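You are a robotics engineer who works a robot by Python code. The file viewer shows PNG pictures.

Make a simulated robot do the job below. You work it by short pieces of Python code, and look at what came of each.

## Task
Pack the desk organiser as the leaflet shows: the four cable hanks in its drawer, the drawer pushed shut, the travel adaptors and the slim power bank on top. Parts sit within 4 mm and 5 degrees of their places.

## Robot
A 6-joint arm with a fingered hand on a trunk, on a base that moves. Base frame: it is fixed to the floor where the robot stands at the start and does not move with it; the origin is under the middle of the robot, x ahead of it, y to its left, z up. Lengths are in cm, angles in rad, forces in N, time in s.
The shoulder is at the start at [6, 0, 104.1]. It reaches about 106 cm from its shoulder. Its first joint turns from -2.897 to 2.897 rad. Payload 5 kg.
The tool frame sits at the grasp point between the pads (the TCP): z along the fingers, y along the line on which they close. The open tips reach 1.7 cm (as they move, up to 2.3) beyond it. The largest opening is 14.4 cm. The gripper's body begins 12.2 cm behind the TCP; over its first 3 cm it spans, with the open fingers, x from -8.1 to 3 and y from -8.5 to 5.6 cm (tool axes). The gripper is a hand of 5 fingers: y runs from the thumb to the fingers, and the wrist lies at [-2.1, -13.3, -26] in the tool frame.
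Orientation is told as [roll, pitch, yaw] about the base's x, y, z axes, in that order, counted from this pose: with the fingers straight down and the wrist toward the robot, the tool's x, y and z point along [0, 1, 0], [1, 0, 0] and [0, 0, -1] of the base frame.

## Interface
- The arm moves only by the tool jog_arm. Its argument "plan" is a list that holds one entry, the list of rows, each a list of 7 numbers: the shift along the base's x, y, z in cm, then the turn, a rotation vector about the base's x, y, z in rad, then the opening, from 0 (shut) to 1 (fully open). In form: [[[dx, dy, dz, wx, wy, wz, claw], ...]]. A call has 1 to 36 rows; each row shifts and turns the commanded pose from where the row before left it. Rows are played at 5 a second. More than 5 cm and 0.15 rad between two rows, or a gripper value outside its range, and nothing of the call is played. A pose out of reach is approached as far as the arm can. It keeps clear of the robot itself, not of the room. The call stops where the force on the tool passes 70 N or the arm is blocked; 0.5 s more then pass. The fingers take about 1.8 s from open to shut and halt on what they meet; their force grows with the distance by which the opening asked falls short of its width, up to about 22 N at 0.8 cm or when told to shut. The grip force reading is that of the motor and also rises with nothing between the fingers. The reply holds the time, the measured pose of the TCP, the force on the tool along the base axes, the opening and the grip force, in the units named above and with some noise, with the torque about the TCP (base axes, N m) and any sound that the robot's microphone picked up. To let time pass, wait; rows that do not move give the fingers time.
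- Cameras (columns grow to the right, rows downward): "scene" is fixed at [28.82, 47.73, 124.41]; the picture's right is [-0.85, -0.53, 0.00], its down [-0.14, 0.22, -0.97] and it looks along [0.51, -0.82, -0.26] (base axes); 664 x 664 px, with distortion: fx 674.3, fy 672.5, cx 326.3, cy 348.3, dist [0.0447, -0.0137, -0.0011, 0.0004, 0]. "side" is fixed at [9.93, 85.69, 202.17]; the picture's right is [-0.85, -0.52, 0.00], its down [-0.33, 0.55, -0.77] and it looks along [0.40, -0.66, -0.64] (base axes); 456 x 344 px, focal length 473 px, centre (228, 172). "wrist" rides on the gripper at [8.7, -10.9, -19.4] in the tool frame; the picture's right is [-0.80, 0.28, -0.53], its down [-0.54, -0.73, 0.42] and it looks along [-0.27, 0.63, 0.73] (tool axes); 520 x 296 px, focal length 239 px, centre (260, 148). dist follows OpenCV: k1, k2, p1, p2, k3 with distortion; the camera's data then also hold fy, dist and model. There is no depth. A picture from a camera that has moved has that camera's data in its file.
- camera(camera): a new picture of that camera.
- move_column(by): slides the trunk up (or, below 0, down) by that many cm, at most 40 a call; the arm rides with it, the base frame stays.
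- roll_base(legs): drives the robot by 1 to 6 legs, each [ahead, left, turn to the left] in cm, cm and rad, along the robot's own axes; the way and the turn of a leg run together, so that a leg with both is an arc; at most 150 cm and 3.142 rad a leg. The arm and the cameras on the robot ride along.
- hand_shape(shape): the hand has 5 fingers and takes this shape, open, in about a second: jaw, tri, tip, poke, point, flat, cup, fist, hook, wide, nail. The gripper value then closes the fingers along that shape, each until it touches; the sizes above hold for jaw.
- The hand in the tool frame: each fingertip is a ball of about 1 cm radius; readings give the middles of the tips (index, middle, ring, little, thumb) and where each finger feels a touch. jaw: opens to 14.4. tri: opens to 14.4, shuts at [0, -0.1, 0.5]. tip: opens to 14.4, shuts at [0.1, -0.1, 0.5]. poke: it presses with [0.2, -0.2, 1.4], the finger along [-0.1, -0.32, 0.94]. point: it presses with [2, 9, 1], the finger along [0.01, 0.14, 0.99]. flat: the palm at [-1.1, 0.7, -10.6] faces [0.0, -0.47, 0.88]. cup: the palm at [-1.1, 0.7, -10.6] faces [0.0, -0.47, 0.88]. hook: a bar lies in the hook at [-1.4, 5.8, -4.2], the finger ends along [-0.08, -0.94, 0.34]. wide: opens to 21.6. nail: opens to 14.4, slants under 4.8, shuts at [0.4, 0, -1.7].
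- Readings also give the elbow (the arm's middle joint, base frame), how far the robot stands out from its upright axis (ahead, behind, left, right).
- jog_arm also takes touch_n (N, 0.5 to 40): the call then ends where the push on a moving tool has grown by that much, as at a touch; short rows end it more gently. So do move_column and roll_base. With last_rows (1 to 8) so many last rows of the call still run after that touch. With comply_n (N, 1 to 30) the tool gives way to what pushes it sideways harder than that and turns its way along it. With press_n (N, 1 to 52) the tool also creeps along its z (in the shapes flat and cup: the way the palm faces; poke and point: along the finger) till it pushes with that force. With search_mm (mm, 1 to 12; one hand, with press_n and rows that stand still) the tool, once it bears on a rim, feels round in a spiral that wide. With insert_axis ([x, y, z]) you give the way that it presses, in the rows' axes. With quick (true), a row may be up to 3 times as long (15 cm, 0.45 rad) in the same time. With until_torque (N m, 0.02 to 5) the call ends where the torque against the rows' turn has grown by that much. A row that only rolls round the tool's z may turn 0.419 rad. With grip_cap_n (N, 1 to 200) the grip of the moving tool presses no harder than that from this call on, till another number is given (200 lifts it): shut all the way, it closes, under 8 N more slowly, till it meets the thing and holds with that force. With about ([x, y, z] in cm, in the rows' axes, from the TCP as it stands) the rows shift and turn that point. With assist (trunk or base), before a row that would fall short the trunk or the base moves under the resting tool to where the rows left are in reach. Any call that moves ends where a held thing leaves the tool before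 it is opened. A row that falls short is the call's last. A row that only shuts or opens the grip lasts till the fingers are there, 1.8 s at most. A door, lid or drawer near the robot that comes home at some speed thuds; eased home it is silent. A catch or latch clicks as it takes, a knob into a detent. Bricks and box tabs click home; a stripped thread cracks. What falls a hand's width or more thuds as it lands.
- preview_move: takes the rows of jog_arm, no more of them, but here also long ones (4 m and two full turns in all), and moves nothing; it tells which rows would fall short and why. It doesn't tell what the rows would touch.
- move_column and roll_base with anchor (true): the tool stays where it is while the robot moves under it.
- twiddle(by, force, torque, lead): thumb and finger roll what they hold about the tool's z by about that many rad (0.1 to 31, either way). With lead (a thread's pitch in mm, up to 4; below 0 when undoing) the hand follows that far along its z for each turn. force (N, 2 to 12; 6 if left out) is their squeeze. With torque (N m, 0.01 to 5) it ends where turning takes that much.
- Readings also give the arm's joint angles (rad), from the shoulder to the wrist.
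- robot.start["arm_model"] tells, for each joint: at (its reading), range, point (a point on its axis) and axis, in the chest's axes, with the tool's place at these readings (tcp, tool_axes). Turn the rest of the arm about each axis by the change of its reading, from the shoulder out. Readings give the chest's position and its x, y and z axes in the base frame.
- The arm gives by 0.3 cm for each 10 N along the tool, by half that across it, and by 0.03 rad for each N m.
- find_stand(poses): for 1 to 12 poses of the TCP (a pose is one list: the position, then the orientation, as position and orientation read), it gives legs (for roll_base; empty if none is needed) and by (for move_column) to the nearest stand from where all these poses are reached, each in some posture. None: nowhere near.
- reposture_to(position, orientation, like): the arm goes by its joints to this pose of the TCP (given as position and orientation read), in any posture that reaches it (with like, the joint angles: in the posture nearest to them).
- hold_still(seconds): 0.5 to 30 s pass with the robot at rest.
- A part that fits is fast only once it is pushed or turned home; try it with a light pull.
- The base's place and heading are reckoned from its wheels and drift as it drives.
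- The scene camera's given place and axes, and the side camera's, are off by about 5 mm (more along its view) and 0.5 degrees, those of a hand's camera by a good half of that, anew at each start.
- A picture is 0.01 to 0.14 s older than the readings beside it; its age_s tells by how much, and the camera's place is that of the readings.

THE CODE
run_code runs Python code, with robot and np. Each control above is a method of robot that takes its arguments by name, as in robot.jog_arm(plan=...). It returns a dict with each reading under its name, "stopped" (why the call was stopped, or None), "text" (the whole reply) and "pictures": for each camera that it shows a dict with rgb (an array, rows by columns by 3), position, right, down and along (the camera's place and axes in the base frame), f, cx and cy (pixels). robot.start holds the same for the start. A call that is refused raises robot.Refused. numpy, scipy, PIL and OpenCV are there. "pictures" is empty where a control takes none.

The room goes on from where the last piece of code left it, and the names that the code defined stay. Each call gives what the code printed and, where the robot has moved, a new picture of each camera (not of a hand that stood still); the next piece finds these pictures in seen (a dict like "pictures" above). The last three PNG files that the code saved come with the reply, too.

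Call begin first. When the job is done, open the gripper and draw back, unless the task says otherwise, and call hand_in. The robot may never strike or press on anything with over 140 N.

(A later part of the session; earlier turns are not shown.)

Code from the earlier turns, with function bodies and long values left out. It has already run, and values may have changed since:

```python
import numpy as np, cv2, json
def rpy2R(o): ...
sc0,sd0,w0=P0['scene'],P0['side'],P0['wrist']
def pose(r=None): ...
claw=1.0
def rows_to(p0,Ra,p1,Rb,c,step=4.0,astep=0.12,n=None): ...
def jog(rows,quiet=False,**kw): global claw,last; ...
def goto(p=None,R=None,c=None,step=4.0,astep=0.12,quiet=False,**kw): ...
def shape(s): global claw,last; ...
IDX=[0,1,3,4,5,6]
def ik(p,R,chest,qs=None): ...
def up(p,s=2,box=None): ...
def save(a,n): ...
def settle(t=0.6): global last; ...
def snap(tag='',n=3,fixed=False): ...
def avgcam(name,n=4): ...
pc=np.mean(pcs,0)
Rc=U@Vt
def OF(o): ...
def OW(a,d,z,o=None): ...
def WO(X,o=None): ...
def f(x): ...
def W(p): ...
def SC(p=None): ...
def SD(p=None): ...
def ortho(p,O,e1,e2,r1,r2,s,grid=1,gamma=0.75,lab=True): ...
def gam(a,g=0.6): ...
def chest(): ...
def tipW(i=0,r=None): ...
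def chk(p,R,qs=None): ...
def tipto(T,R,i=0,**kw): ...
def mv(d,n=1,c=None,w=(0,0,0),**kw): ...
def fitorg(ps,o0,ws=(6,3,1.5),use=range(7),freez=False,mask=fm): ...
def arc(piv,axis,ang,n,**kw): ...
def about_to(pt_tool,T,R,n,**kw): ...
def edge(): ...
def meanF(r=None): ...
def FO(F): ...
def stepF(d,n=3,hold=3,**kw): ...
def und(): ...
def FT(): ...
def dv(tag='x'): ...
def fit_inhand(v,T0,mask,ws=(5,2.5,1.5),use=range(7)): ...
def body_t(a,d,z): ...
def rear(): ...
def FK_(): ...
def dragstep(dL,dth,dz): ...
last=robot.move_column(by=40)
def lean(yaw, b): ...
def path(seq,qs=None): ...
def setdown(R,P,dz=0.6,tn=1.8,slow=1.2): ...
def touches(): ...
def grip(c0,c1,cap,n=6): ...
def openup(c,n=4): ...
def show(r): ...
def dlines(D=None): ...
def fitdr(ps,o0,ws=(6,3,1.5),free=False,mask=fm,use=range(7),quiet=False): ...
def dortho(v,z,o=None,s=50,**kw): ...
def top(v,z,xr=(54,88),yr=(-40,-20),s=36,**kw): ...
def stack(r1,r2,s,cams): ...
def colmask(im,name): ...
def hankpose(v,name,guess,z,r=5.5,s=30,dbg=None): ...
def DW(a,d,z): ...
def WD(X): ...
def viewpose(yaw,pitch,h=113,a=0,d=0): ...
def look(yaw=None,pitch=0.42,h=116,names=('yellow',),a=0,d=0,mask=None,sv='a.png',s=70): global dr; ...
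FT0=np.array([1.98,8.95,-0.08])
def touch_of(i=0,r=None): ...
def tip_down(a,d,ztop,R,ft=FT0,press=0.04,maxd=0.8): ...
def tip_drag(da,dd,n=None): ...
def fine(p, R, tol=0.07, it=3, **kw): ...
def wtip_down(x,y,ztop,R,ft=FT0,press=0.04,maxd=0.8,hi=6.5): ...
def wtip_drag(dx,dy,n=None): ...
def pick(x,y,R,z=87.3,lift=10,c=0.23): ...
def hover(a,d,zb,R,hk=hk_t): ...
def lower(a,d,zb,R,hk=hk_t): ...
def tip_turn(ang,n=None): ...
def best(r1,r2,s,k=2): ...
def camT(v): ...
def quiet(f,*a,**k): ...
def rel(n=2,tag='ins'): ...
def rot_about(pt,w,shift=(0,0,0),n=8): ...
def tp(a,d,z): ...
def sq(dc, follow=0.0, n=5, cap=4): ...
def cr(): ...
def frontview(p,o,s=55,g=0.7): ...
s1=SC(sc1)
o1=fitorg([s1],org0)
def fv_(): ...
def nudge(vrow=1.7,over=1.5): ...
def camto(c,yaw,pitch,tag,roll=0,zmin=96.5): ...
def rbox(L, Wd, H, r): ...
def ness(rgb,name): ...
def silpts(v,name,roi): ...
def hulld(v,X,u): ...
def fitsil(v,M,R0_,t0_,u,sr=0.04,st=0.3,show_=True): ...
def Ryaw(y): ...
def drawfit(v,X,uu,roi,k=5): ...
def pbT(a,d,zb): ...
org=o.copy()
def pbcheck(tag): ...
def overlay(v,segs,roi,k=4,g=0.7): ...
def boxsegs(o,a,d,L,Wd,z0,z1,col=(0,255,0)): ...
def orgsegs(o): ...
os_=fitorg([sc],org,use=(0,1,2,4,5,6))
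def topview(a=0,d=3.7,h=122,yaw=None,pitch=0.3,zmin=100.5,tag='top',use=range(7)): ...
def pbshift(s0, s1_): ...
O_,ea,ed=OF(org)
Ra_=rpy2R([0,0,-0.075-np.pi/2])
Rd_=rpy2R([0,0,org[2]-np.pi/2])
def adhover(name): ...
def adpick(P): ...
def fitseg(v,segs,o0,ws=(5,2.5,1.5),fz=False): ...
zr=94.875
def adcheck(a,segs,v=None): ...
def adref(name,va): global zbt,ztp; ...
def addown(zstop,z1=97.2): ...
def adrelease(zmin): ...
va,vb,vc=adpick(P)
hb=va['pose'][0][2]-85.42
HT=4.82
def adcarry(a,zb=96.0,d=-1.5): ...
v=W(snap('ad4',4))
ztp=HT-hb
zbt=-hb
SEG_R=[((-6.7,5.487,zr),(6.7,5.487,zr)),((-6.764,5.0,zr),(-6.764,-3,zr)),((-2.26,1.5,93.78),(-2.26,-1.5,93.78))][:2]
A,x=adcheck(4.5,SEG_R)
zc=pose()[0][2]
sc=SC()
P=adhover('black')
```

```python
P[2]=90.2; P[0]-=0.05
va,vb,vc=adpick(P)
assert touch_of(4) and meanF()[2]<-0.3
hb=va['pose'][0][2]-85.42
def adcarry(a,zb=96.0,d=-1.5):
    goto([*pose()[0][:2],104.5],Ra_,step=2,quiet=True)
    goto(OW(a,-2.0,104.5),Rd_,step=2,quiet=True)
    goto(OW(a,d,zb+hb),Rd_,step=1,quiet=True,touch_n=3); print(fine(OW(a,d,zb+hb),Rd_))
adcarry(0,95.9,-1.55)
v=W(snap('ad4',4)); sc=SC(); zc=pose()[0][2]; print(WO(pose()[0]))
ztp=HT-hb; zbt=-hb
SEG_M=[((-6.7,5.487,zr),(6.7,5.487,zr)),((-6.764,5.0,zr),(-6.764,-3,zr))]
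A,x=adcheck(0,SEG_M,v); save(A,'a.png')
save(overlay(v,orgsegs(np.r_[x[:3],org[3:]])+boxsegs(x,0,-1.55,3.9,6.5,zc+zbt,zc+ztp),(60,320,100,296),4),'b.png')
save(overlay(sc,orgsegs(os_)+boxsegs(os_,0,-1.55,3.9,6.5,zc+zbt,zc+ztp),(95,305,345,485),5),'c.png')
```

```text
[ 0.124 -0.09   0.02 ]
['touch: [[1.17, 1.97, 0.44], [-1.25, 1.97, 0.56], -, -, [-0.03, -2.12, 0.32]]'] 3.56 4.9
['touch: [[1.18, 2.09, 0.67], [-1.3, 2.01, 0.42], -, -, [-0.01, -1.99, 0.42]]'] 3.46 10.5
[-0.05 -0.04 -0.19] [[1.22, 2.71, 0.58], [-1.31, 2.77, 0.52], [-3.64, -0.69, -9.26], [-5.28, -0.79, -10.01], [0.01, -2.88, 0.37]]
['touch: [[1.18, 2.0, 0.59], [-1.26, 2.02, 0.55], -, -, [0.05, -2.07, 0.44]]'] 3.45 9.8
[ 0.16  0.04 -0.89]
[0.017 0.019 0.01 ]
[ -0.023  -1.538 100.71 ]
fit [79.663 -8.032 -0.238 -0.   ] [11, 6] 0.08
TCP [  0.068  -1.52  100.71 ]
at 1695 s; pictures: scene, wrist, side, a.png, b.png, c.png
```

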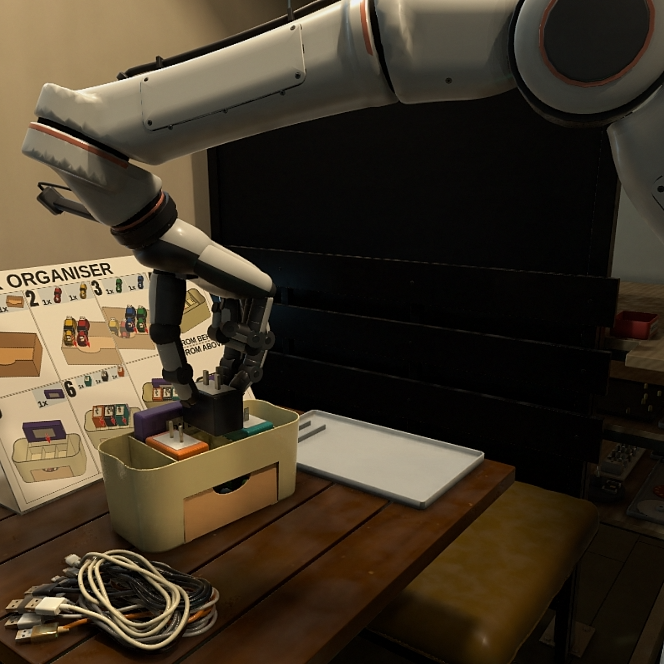

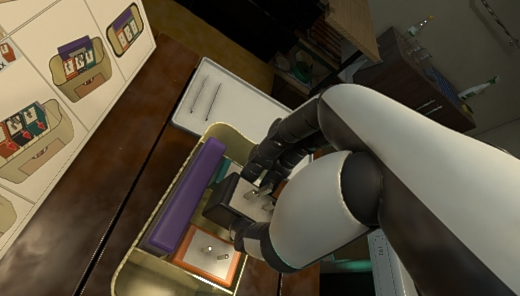

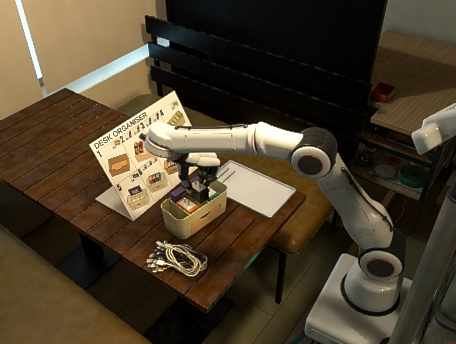

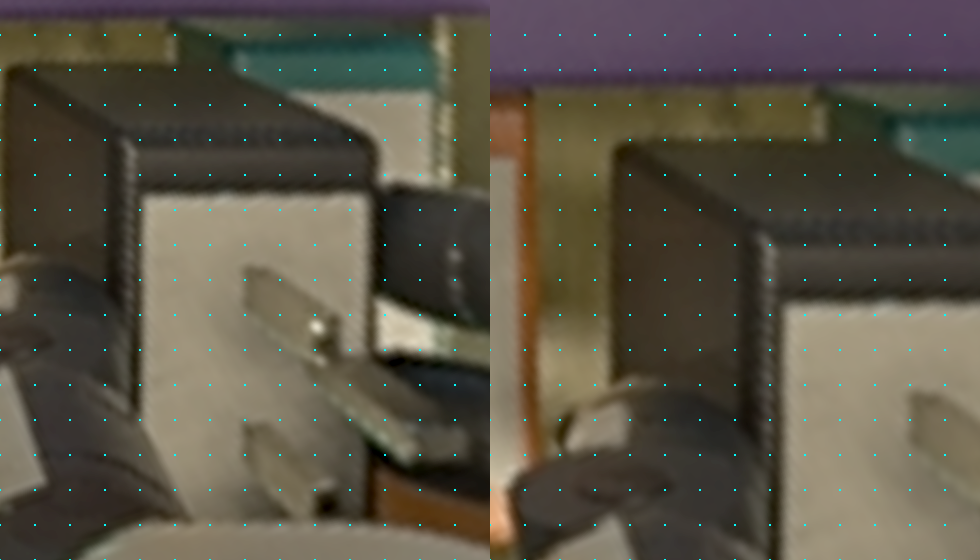

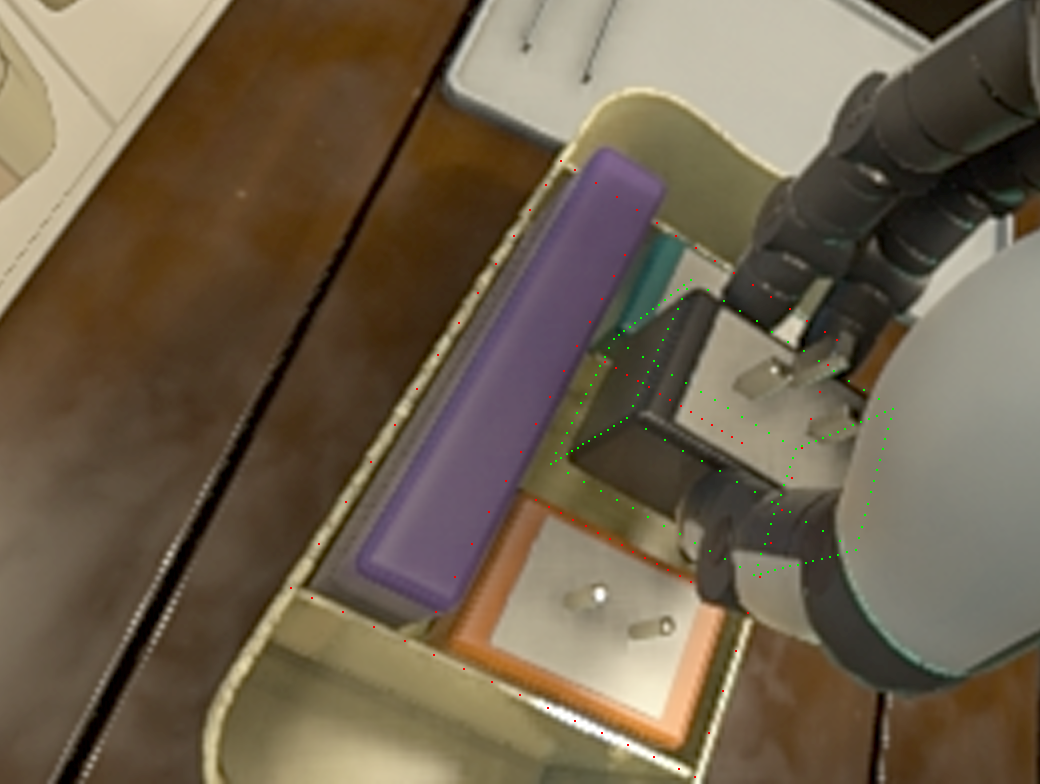

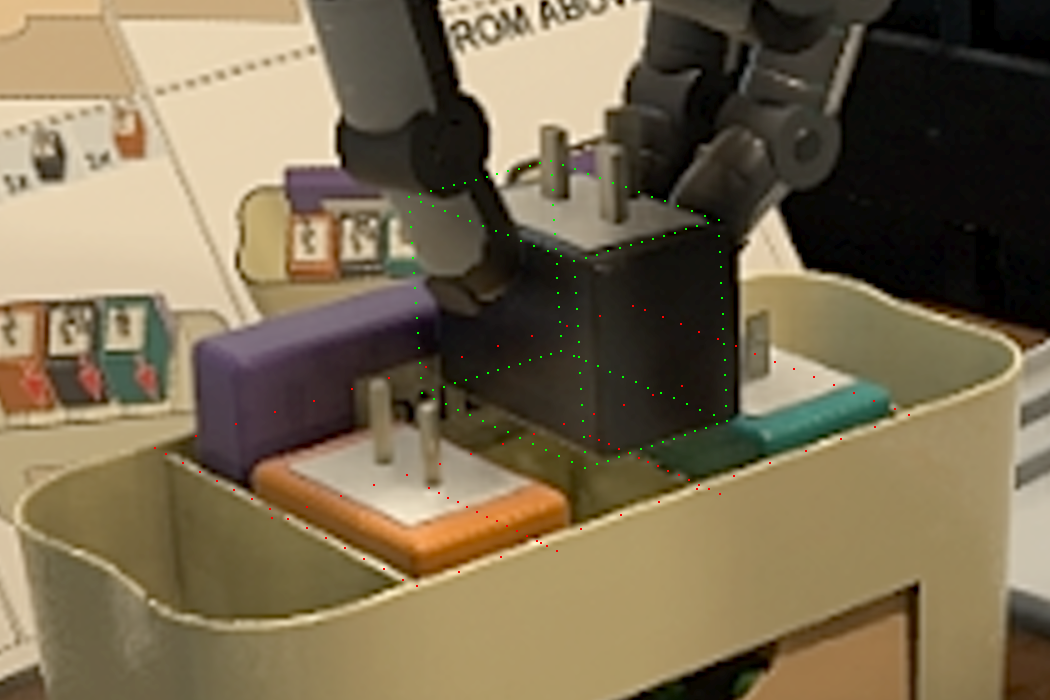

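```python
mv(0.24*ed-0.13*ea,3,quiet=True); settle(0.6)
A,x=adcheck(0,SEG_M)
addown(97.55,z1=98.2)
A2_,x=adcheck(0,SEG_M); save(np.vstack([A,A2_]),'a.png')
sc=SC(); zc=pose()[0][2]
save(overlay(sc,orgsegs(os_)+boxsegs(os_,0,-1.55,3.9,6.5,zc+zbt,zc+ztp),(95,305,345,485),5),'c.png')
```

```text
fit [79.666 -8.074 -0.237 -0.   ] [11, 6] 0.22
TCP [  0.012  -1.217 100.76 ]
[-0.172 -1.388 98.08 ] [ 0.16 -0.05 -1.03] False
['touch: [[1.2, 1.94, 0.5], [-1.17, 1.86, 0.58], -, -, [0.03, -2.18, 0.38]]'] 3.41 10.0
[-0.04 -1.32 97.91] [ 0.07 -0.1  -1.15] [-0.01, -2.14, 0.39] [1.26, 1.88, 0.57]
[-0.19 -1.34 97.85] [ 0.02 -0.47 -0.93] [0.02, -2.11, 0.39] [1.29, 1.99, 0.61]
[-0.23 -1.34 97.61] [-0.2   0.17 -0.98] [0.02, -2.03, 0.3] [1.18, 1.93, 0.61]
[-0.25 -1.26 97.52] [-0.03  0.15 -0.92] [0.05, -2.13, 0.35] [1.12, 1.92, 0.68]
fit [79.666 -8.017 -0.237 -0.001] [11, 6] 0.26
TCP [-0.151 -1.236 97.52 ]
at 1706 s; pictures: scene, wrist, side, a.png, c.png
```

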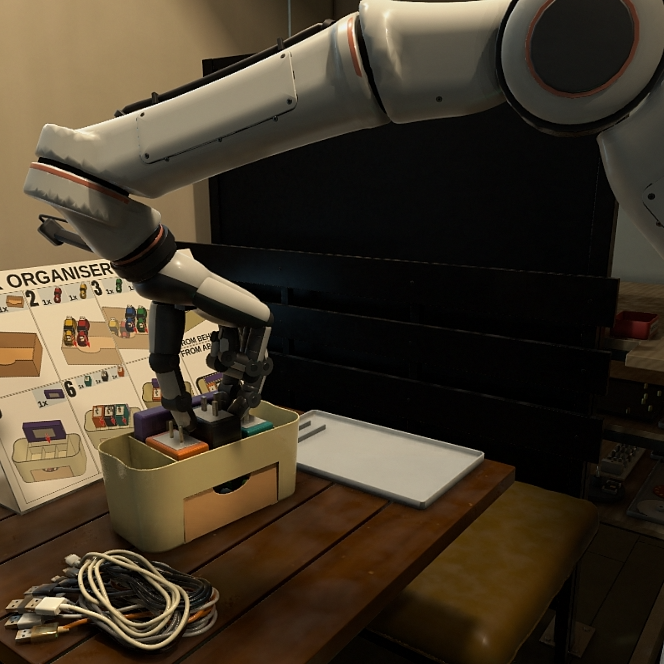

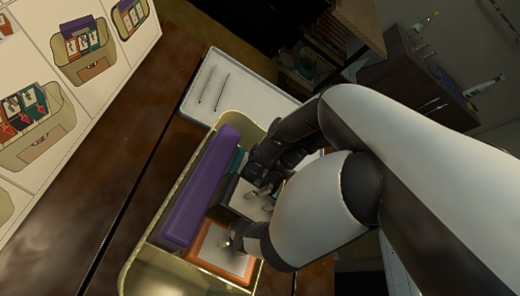

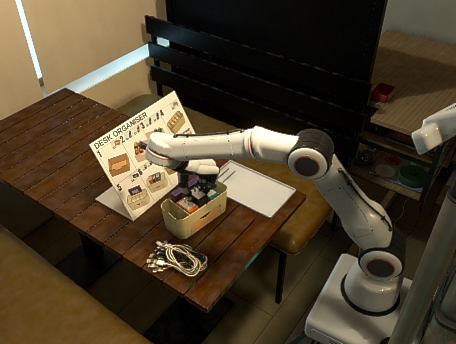

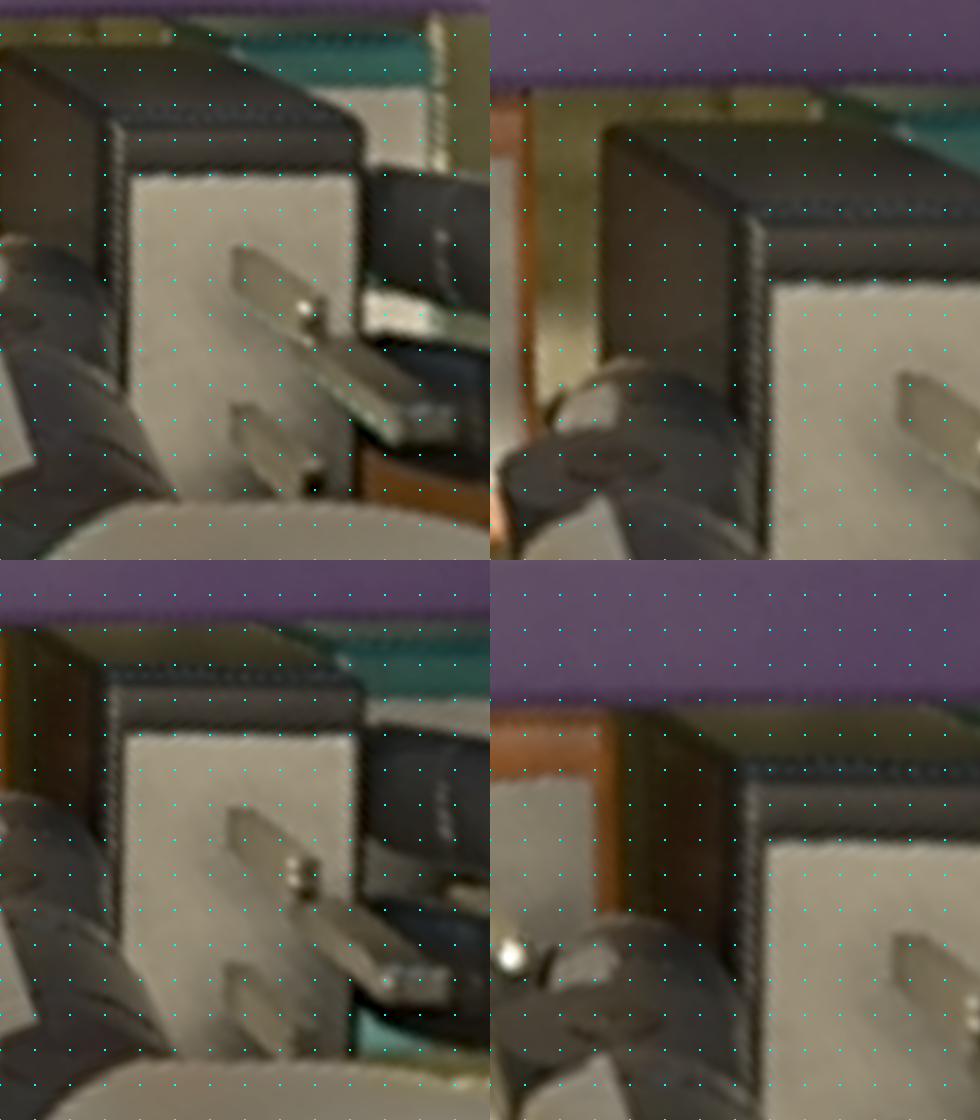

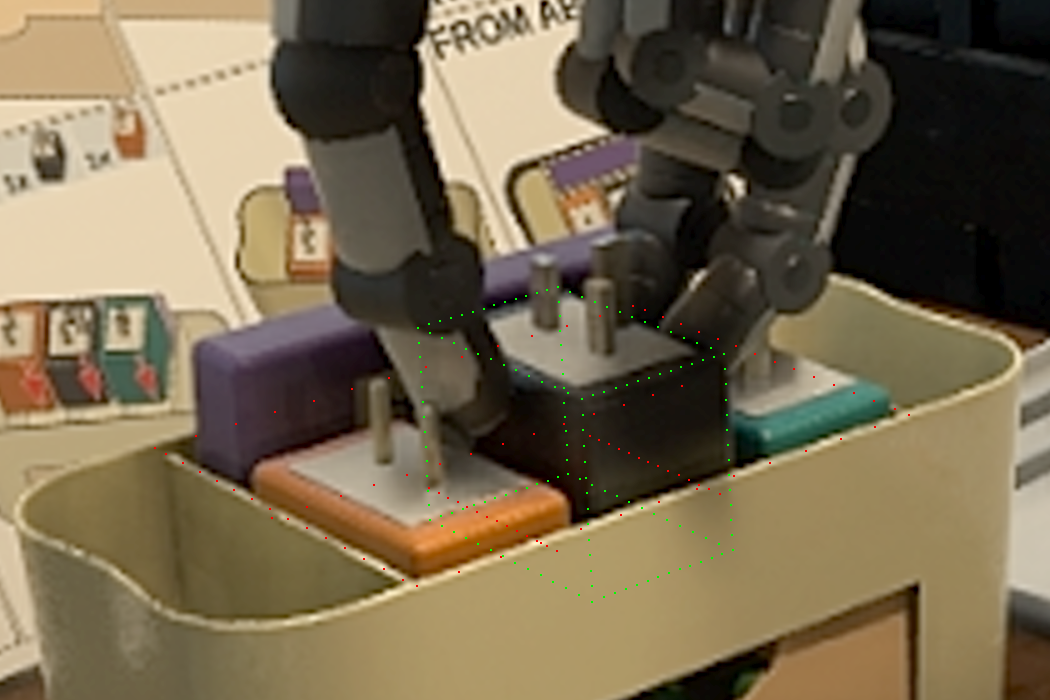

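```python
mv(ea*0.04+[0,0,-0.14],2,quiet=True); settle(0.8); print(WO(pose()[0]),meanF()); touches()
jog([[0,0,0,0,0,0,0.1]]*3,grip_cap_n=3,quiet=True)
r=jog([[0,0,0,0,0,0,0.30]]*5,quiet=True); print([l for l in r['text'].split('\n') if 'sound' in l or 'touch' in l]); settle(0.6); touches()
mv([0,0,2.5],6,quiet=True); mv([0,0,106-pose()[0][2]],3,quiet=True); shape('point')
v,o=topview(use=(0,1,2,3),d=-1.5,a=0)
O2,a2,d2=OF(o)
save(ortho(v,O2+[0,0,95.45],a2,d2,(-8,8),(-6.5,6.5),70,grid=0.5,lab=False),'a.png')
sc=SC(); os2=fitorg([sc],os_,use=(0,1,2)); save(np.vstack([frontview(s1,o1,s=70),frontview(sc,os2,s=70)]),'b.png')
save(overlay(sc,[],(95,305,375,560),5),'c.png')
```

```text
[-0.169 -1.357 97.5  ] [ 0.1  -0.01 -0.85]
['touch: [[1.3, 1.9, 0.5], [-1.26, 2.05, 0.54], -, -, [-0.08, -2.09, 0.43]]'] 3.54 10.3
['touch: [-, -, -, -, [-0.81, -4.4, 0.12]]']
[] 4.24 0.1
t 1715.0 pos [78.5, -7.67, 106.14] ori [-0.004, 0.001, -1.803] F [-0.2, -0.3, -0.5] w 0.0 gf 0.1 stop 
[[1.97, 9.33, -0.19], [-1.4, -1.08, -7.55], [-3.58, -1.42, -8.56], [-5.39, -1.4, -8.8], [2.57, 4.62, -3.88]]
[ 72.32 -15.7  103.07] [ 0.    0.3  -1.14] [ 0.08  0.17  1.66 -0.72  1.37  0.77] err 0.00
org [79.657 -8.153 -0.235 94.875] n 19 med 0.2
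cam [  0.44   -1.304 124.755]
org [79.765 -8.013 -0.232 94.875] n 10 med 0.04
at 1718 s; pictures: scene, wrist, side, a.png, b.png, c.png
```

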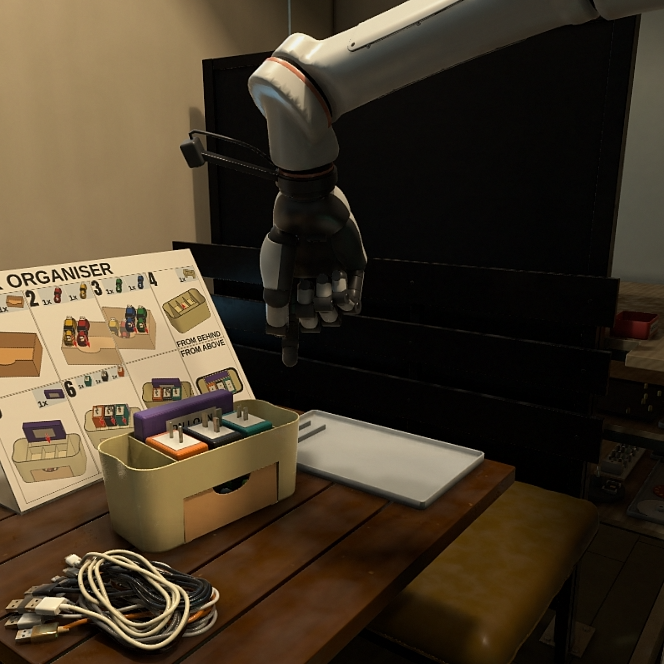

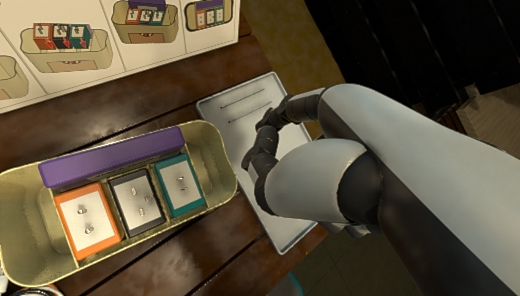

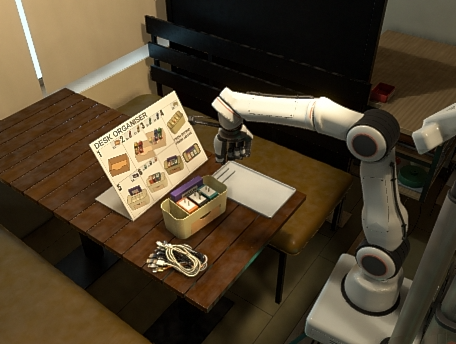

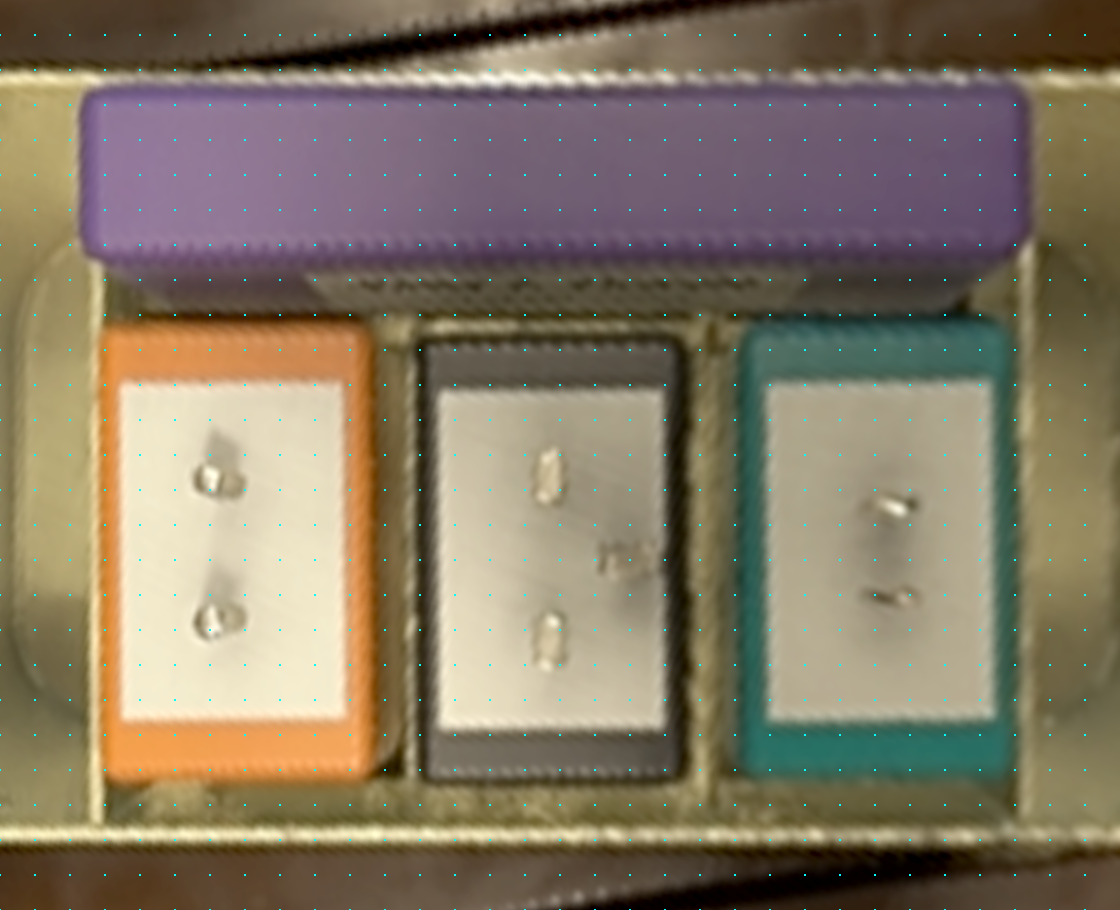

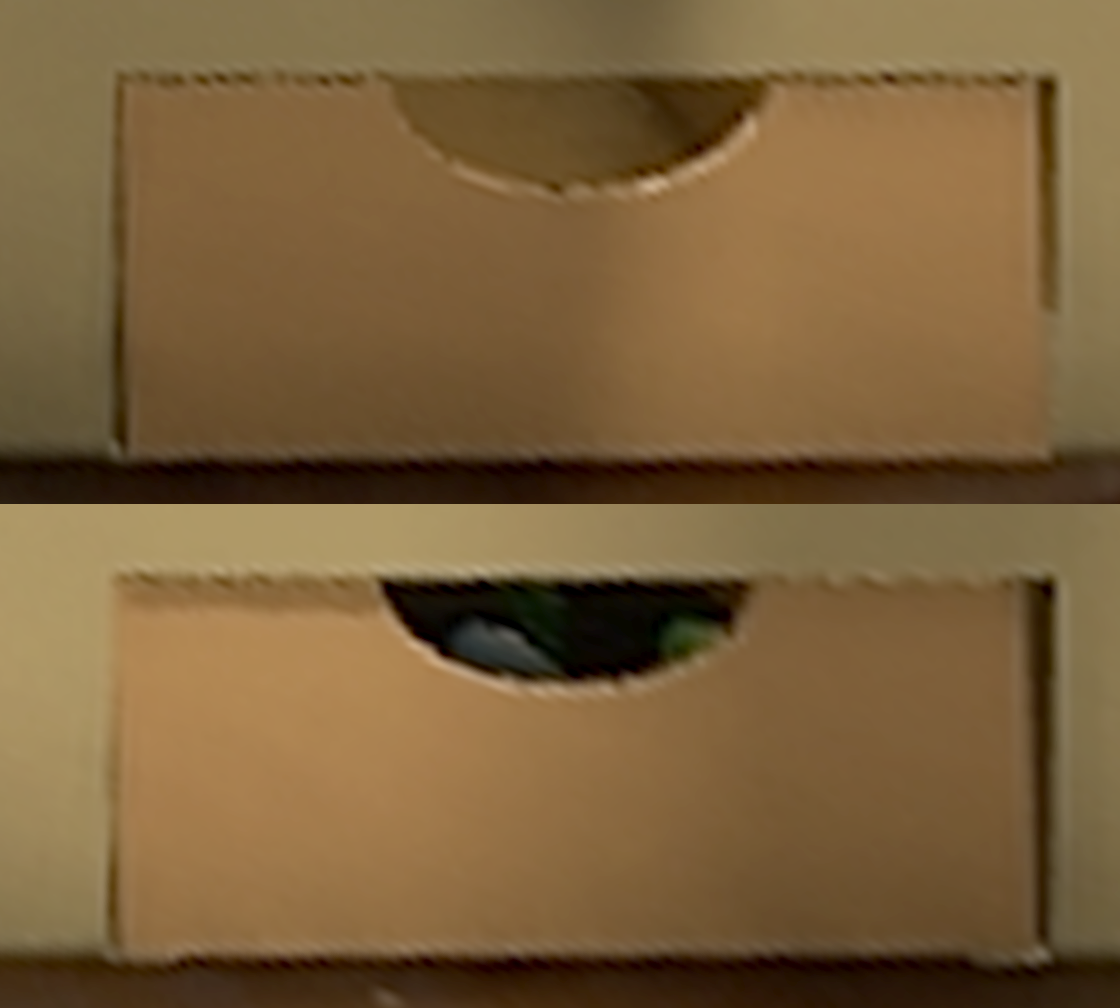

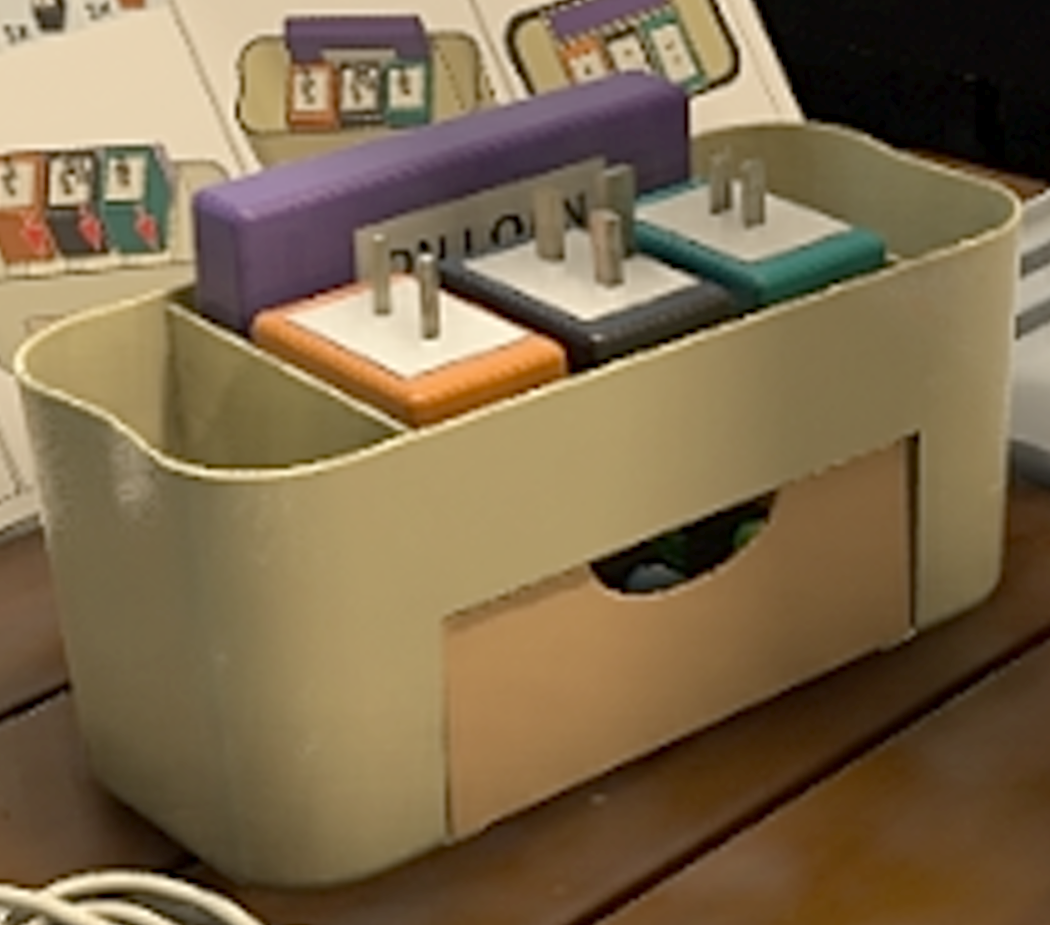

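```python
goto([70,-14,108],rpy2R([0,0,-0.5]),quiet=True)
# camera in front of the notch, hand tipped so that the fingers stay above and right of the organiser
cands_=[]
for yaw in np.arange(-0.9,0.5,0.1):
    for pitch in np.arange(-0.9,0.1,0.1):
        for roll in np.arange(-0.9,0.6,0.15):
            R=rpy2R([roll,pitch,yaw]); c=OW(0,-23,100.5); P=c-R@pc
            d_=Rc@R.T@(OW(0,-5,89.5)-c); px=(260+239*d_[0]/d_[2],148+239*d_[1]/d_[2])
            if d_[2]<=0 or not(70<px[0]<205 and 60<px[1]<240): continue
            box=np.array([[x_,y_,z_] for x_ in (-8.2,3.9) for y_ in (-7.4,9.9) for z_ in (-18.4,-8)]+[[2,9,1.3],[2.6,4.7,-2.6]])
            Xw=P+box@R.T
            if Xw[:,2].min()<92.5: continue
            Xo=np.array([WO(x_) for x_ in Xw]); 
            if ((Xo[:,1]>-9)&(Xo[:,0]<15)&(Xo[:,2]<101)).any(): continue
            q,e=ik(P,R,chest(),np.array(last['joint angles']))
            if e<0.02: cands_.append((abs(roll)+abs(pitch),roll,pitch,yaw,px,Xw[:,2].min(),q[IDX].round(2)))
for c_ in sorted(cands_,key=lambda t:t[0])[:8]: print(np.round(c_[1:4],2),np.round(c_[4]),round(c_[5],1),c_[6])
sc=SC(avgcam('scene',10)); O2,a2,d2=OF(os2)
save(ortho(sc,O2+d2*-0.12+[0,0,87.35],a2,d2,(-3,8),(-5,2),90,grid=1,gamma=0.45),'a.png')
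```

```text
[ 0.  -0.9 -0.3] [ 96. 240.] 96.2 [ 0.1   0.16  2.56  0.59 -1.33  0.28]
[-0.15 -0.9  -0.2 ] [ 77. 231.] 96.7 [ 0.09  0.12  2.56  0.62 -1.3   0.16]
[-0.3 -0.8 -0.1] [ 81. 195.] 96.4 [ 0.07  0.07  2.55  0.63 -1.14 -0.06]
[-0.3 -0.8 -0. ] [103. 211.] 96.4 [ 0.1   0.09  2.52  0.47 -1.11  0.01]
[-0.3 -0.8  0.1] [123. 227.] 96.4 [ 0.12  0.11  2.5   0.32 -1.1   0.08]
[-0.45 -0.7  -0.  ] [ 85. 164.] 96.5 [ 0.05  0.03  2.53  0.68 -1.01 -0.3 ]
[-0.45 -0.7   0.1 ] [104. 182.] 96.5 [ 0.08  0.05  2.51  0.51 -0.98 -0.22]
[-0.45 -0.7   0.2 ] [121. 201.] 96.5 [ 0.1   0.07  2.48  0.34 -0.96 -0.14]
at 1720 s; pictures: scene, wrist, side, a.png
```

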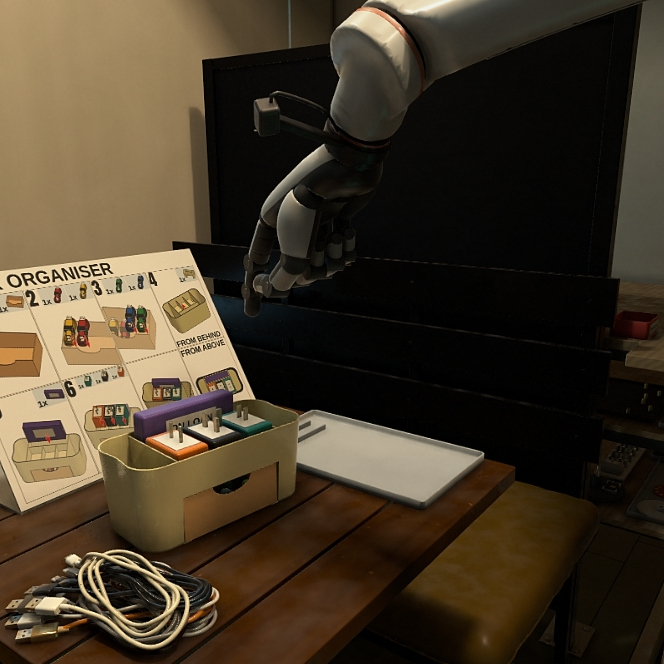

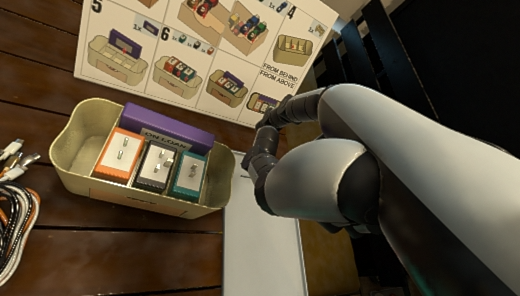

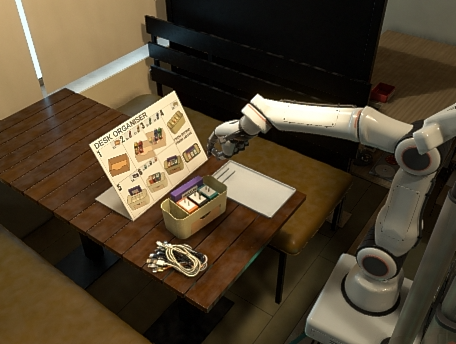

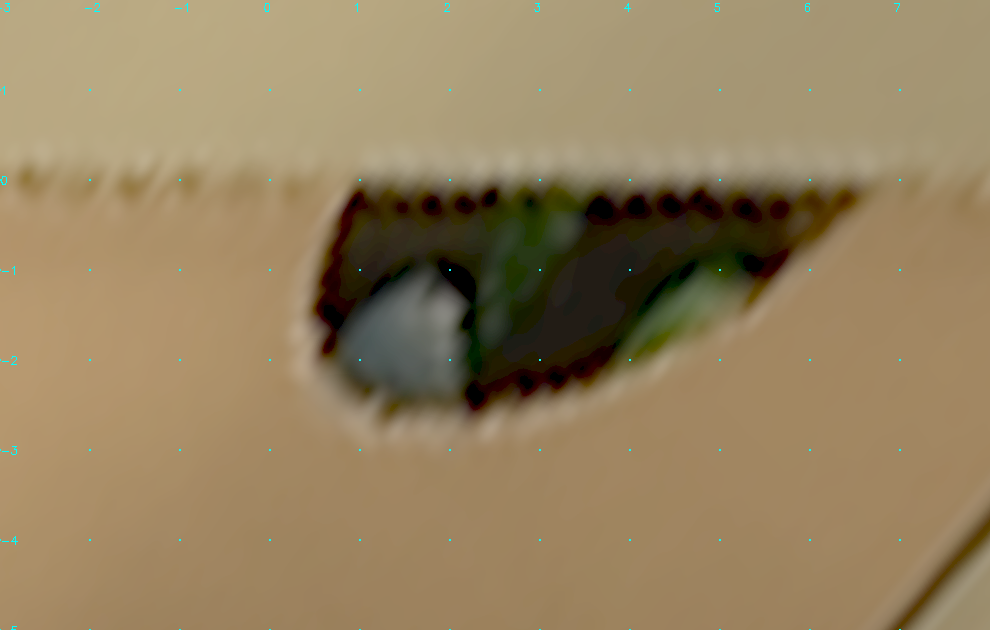

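```python
R1=rpy2R([-0.3,-0.8,0.0]); P1=OW(0,-23,101.5)-R1@pc
print(P1,WO(P1),WO(P1+R1@FT0),P1+R1@np.array([-2.1,-13.3,-26]))
Pm=np.array([P1[0]-1,P1[1],109])
q=path([pose(),([72,-20,110],rpy2R([0,0,0])),(Pm,R1),(P1,R1)])
p0,Ra=pose()
rows=rows_to(p0,Ra,[72,-20,110],rpy2R([0,0,0]),claw,4,0.14)+rows_to(np.array([72,-20,110.]),rpy2R([0,0,0]),Pm,R1,claw,4,0.12)+rows_to(Pm,R1,P1,R1,claw,3,0.12)
print(robot.preview_move(plan=[rows])['text'])
```

```text
[ 76.358 -16.793  98.215] [ 9.203 -1.192 98.215] [  5.804   4.781 104.281] [ 48.828 -11.116 106.412]
[ 70.06 -14.14 107.92] [-0.  -0.  -0.5] [ 0.04 -0.15  1.95 -0.63  0.91  0.42] err 0.00
[ 72. -20. 110.] [0. 0. 0.] [ 0.33 -0.05  1.8   0.04  0.92 -0.71] err 0.00
[ 75.36 -16.79 109.  ] [-0.3 -0.8  0. ] [ 0.1  -0.24  2.47  0.42 -0.67 -0.24] err 0.00
[ 76.36 -16.79  98.21] [-0.3 -0.8  0. ] [ 0.1   0.06  2.52  0.47 -1.08 -0.01] err 0.00
would fall short: row 10, 11, 12, 13, 14, 15, 16 (row 10: the arm can't take that pose from this posture; short by 0.5 cm and 0.087 rad; another posture of the arm reaches the last pose; with assist the robot looks for a place from which the rows are in reach)
fingertips at the last pose, as now bent (base frame): [[83.0, -14.7, 104.2], [69.7, -15.6, 103.3], [68.6, -17.4, 104.0], [67.8, -19.0, 104.8], [77.3, -13.2, 103.4]]
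at 1720 s; pictures: scene, wrist, side
```

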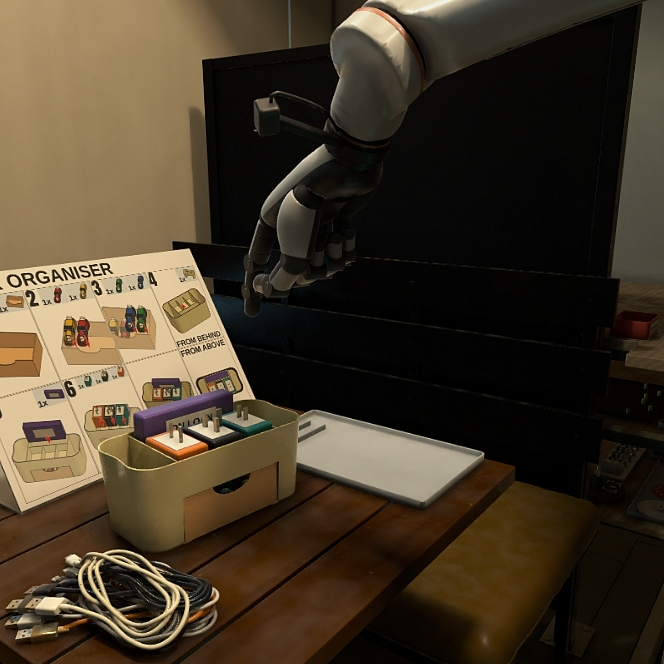

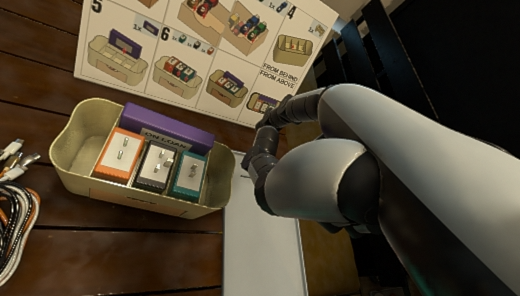

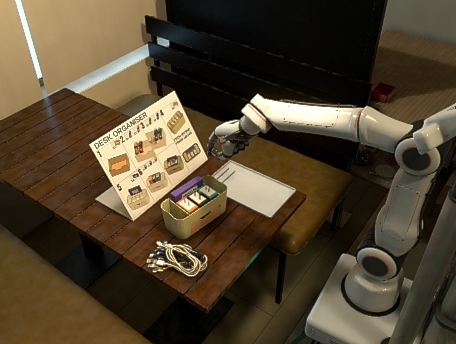

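```python
def findview(c,tgt):
    out=[]
    box=np.array([[x_,y_,z_] for x_ in (-8.2,3.9) for y_ in (-7.4,9.9) for z_ in (-18.4,-8)]+[[2,9,1.3],[2.6,4.7,-2.6],[0,0,-3]])
    for yaw in np.arange(-1.8,-0.3,0.15):
        for pitch in np.arange(-0.4,0.3,0.1):
            for roll in np.arange(-0.7,0.31,0.125):
                R=rpy2R([roll,pitch,yaw]); P=c-R@pc
                d_=Rc@R.T@(tgt-c); px=(260+239*d_[0]/d_[2],148+239*d_[1]/d_[2])
                if d_[2]<=0 or not(40<px[0]<215 and 40<px[1]<250): continue
                Xw=P+box@R.T
                if Xw[:,2].min()<89.5: continue
                Xo=np.array([WO(x_) for x_ in Xw])
                if ((Xo[:,1]>-10)&(Xo[:,0]<15.5)&(Xo[:,2]<102)).any(): continue
                q,e=ik(P,R,chest(),np.array(last['joint angles']))
                if e<0.02 and q[IDX][4]>0.35 and q[IDX][2]<2.5: out.append((abs(roll)+abs(pitch),roll,pitch,yaw,px,Xw[:,2].min(),q[IDX].round(2)))
    out.sort(key=lambda t:t[0])
    for c_ in out[:4]: print(np.round(c_[1:4],2),np.round(c_[4]),round(c_[5],1),c_[6])
    return out
cA=OW(0,-24,108.5); oA=findview(cA,OW(0,-5,89.5))
print(); cB=OW(0,-18,110); oB=findview(cB,OW(0,-5,89.5))
```

```text
[-0.2 -0.2 -0.6] [76. 63.] 93.9 [-0.01 -0.23  2.49 -1.46  0.72  1.37]

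[-0.07 -0.   -0.9 ] [62. 94.] 89.9 [ 0.01 -0.11  2.34 -1.09  0.84  1.27]
[ 0.05 -0.1  -1.05] [ 43. 144.] 91.1 [-0.04 -0.12  2.4  -1.28  0.85  1.66]
[-0.2  -0.   -0.75] [61. 71.] 91.0 [ 0.03 -0.09  2.29 -1.1   0.86  1.04]
[ 0.05 -0.2  -0.9 ] [ 54. 167.] 93.4 [-0.   -0.11  2.4  -1.47  0.73  1.73]
at 1720 s; pictures: none, as the robot has not moved
```

```python
vs=[]
for c_,rpy_ in ((cB,[0.05,-0.2,-0.9]),(cA,[-0.2,-0.2,-0.6])):
    R1=rpy2R(rpy_); P1=c_-R1@pc; print(WO(P1),WO(P1+R1@FT0))
    goto([P1[0],P1[1],107],R1,step=2.5,astep=0.08,quiet=True); r=goto(P1,R1,step=1.5,quiet=True,touch_n=4)
    v=W(snap('notch',8)); vs.append(v); touches()
    goto([P1[0],P1[1],107],R1,step=3,quiet=True)
ims=[]
for v in vs:
    x=fitseg(v,[((-6.7,-5.487,zr),(6.7,-5.487,zr)),((-6.764,2,zr),(-6.764,-5,zr)),((6.764,-2.5,zr),(6.764,-5,zr))],org); O2,a2,d2=OF(x); v['x']=x
    ims.append(np.hstack([ortho(v,O2+[0,0,87.3],a2,d2,(-4,4),(-6,0),80,grid=1,gamma=0.45),ortho(v,O2+[0,0,88.7],a2,d2,(-4,4),(-6,0),80,grid=1,gamma=0.6)]))
save(np.vstack(ims),'a.png')
```

```text
[ 15.098 -11.23   92.758] [18.936 -3.137 94.711]
[] 13.63 0.1
[ 16.598 -15.202  93.729] [17.924 -6.252 95.198]
[] 13.63 0.0
fit [79.935 -8.143 -0.24   0.006] [6, 2] 0.07
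fit [79.862 -8.163 -0.237  0.009] [6, 2] 0.08
at 1739 s; pictures: scene, wrist, side, a.png
```

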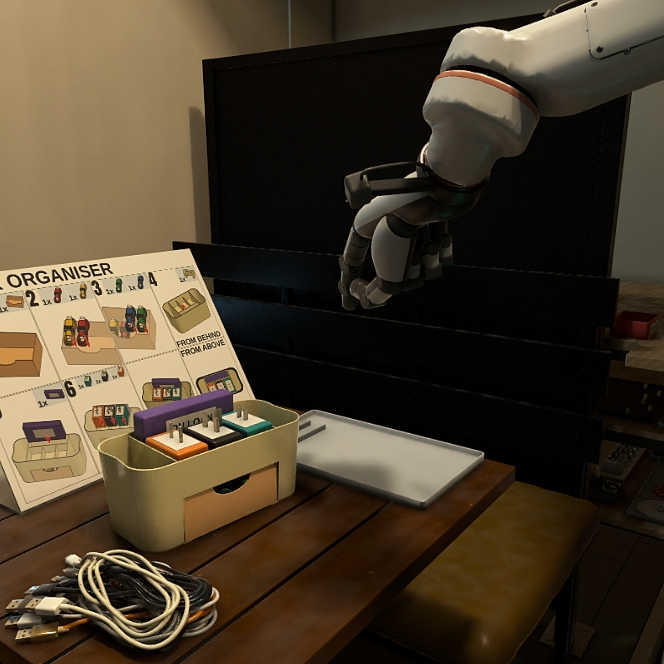

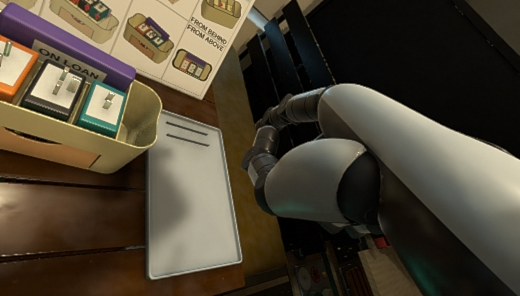

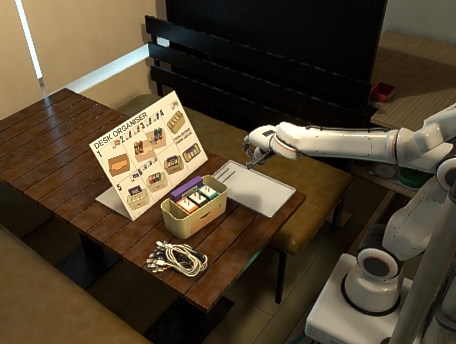

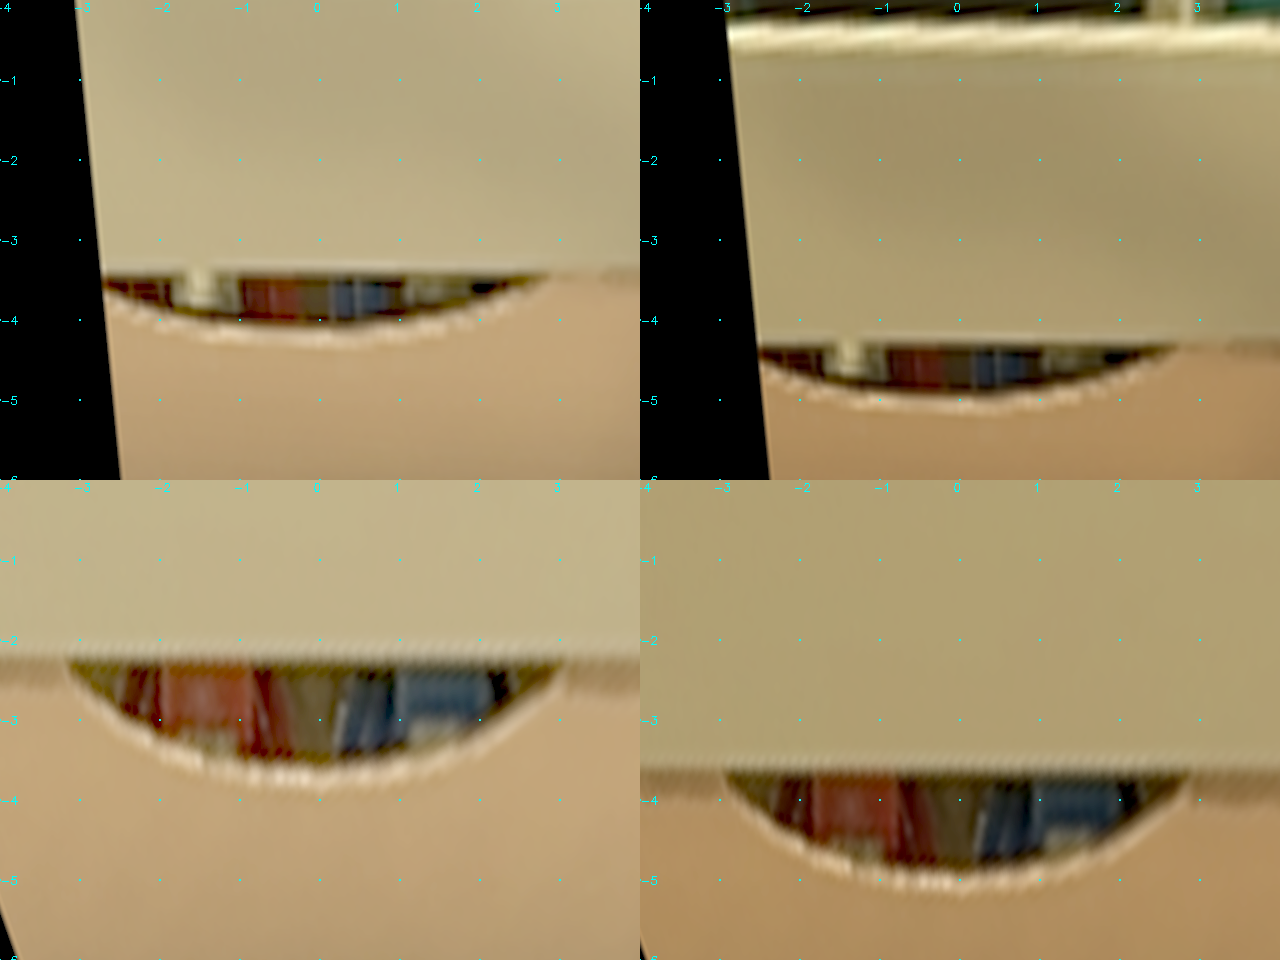

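```python
goto([60,-18,116],rpy2R([0,0.1,-0.3]),step=3,astep=0.08,quiet=True); shape('jaw'); openup(1.0,3)
goto([52,-16,120],rpy2R([0,0.2,-0.2]),step=3,astep=0.08,quiet=True); settle(3); print(pose()[0],meanF())
sc=avgcam('scene',6)
save(np.hstack([up(sc0['rgb'][240:664,0:540],1.4),up(sc['rgb'][240:664,0:540],1.4)]),'a.png')
o=fitorg([SC(sc)],os_,use=(0,1,2)); print('moved',np.linalg.norm(o[:2]-o1[:2]),np.degrees(o[2]-o1[2]))
```

```text
t 1742.0 pos [60.04, -18.16, 115.95] ori [0.0, 0.097, -0.3] F [0.8, -0.2, 0.7] w 13.39 gf 0.0 stop 
[[0.89, 8.18, 0.37], [-1.6, 7.07, 0.62], [-4.04, 7.25, 0.25], [-6.19, 6.61, -1.97], [0.19, -7.63, 0.49]]
[] 13.82 0.0
[ 51.83 -15.93 119.98] [ 0.2  -0.09 -0.13]
org [79.764 -8.016 -0.233 94.875] n 10 med 0.06
moved 1.0626640227631974 3.591932992277619
at 1748 s; pictures: scene, wrist, side, a.png
```

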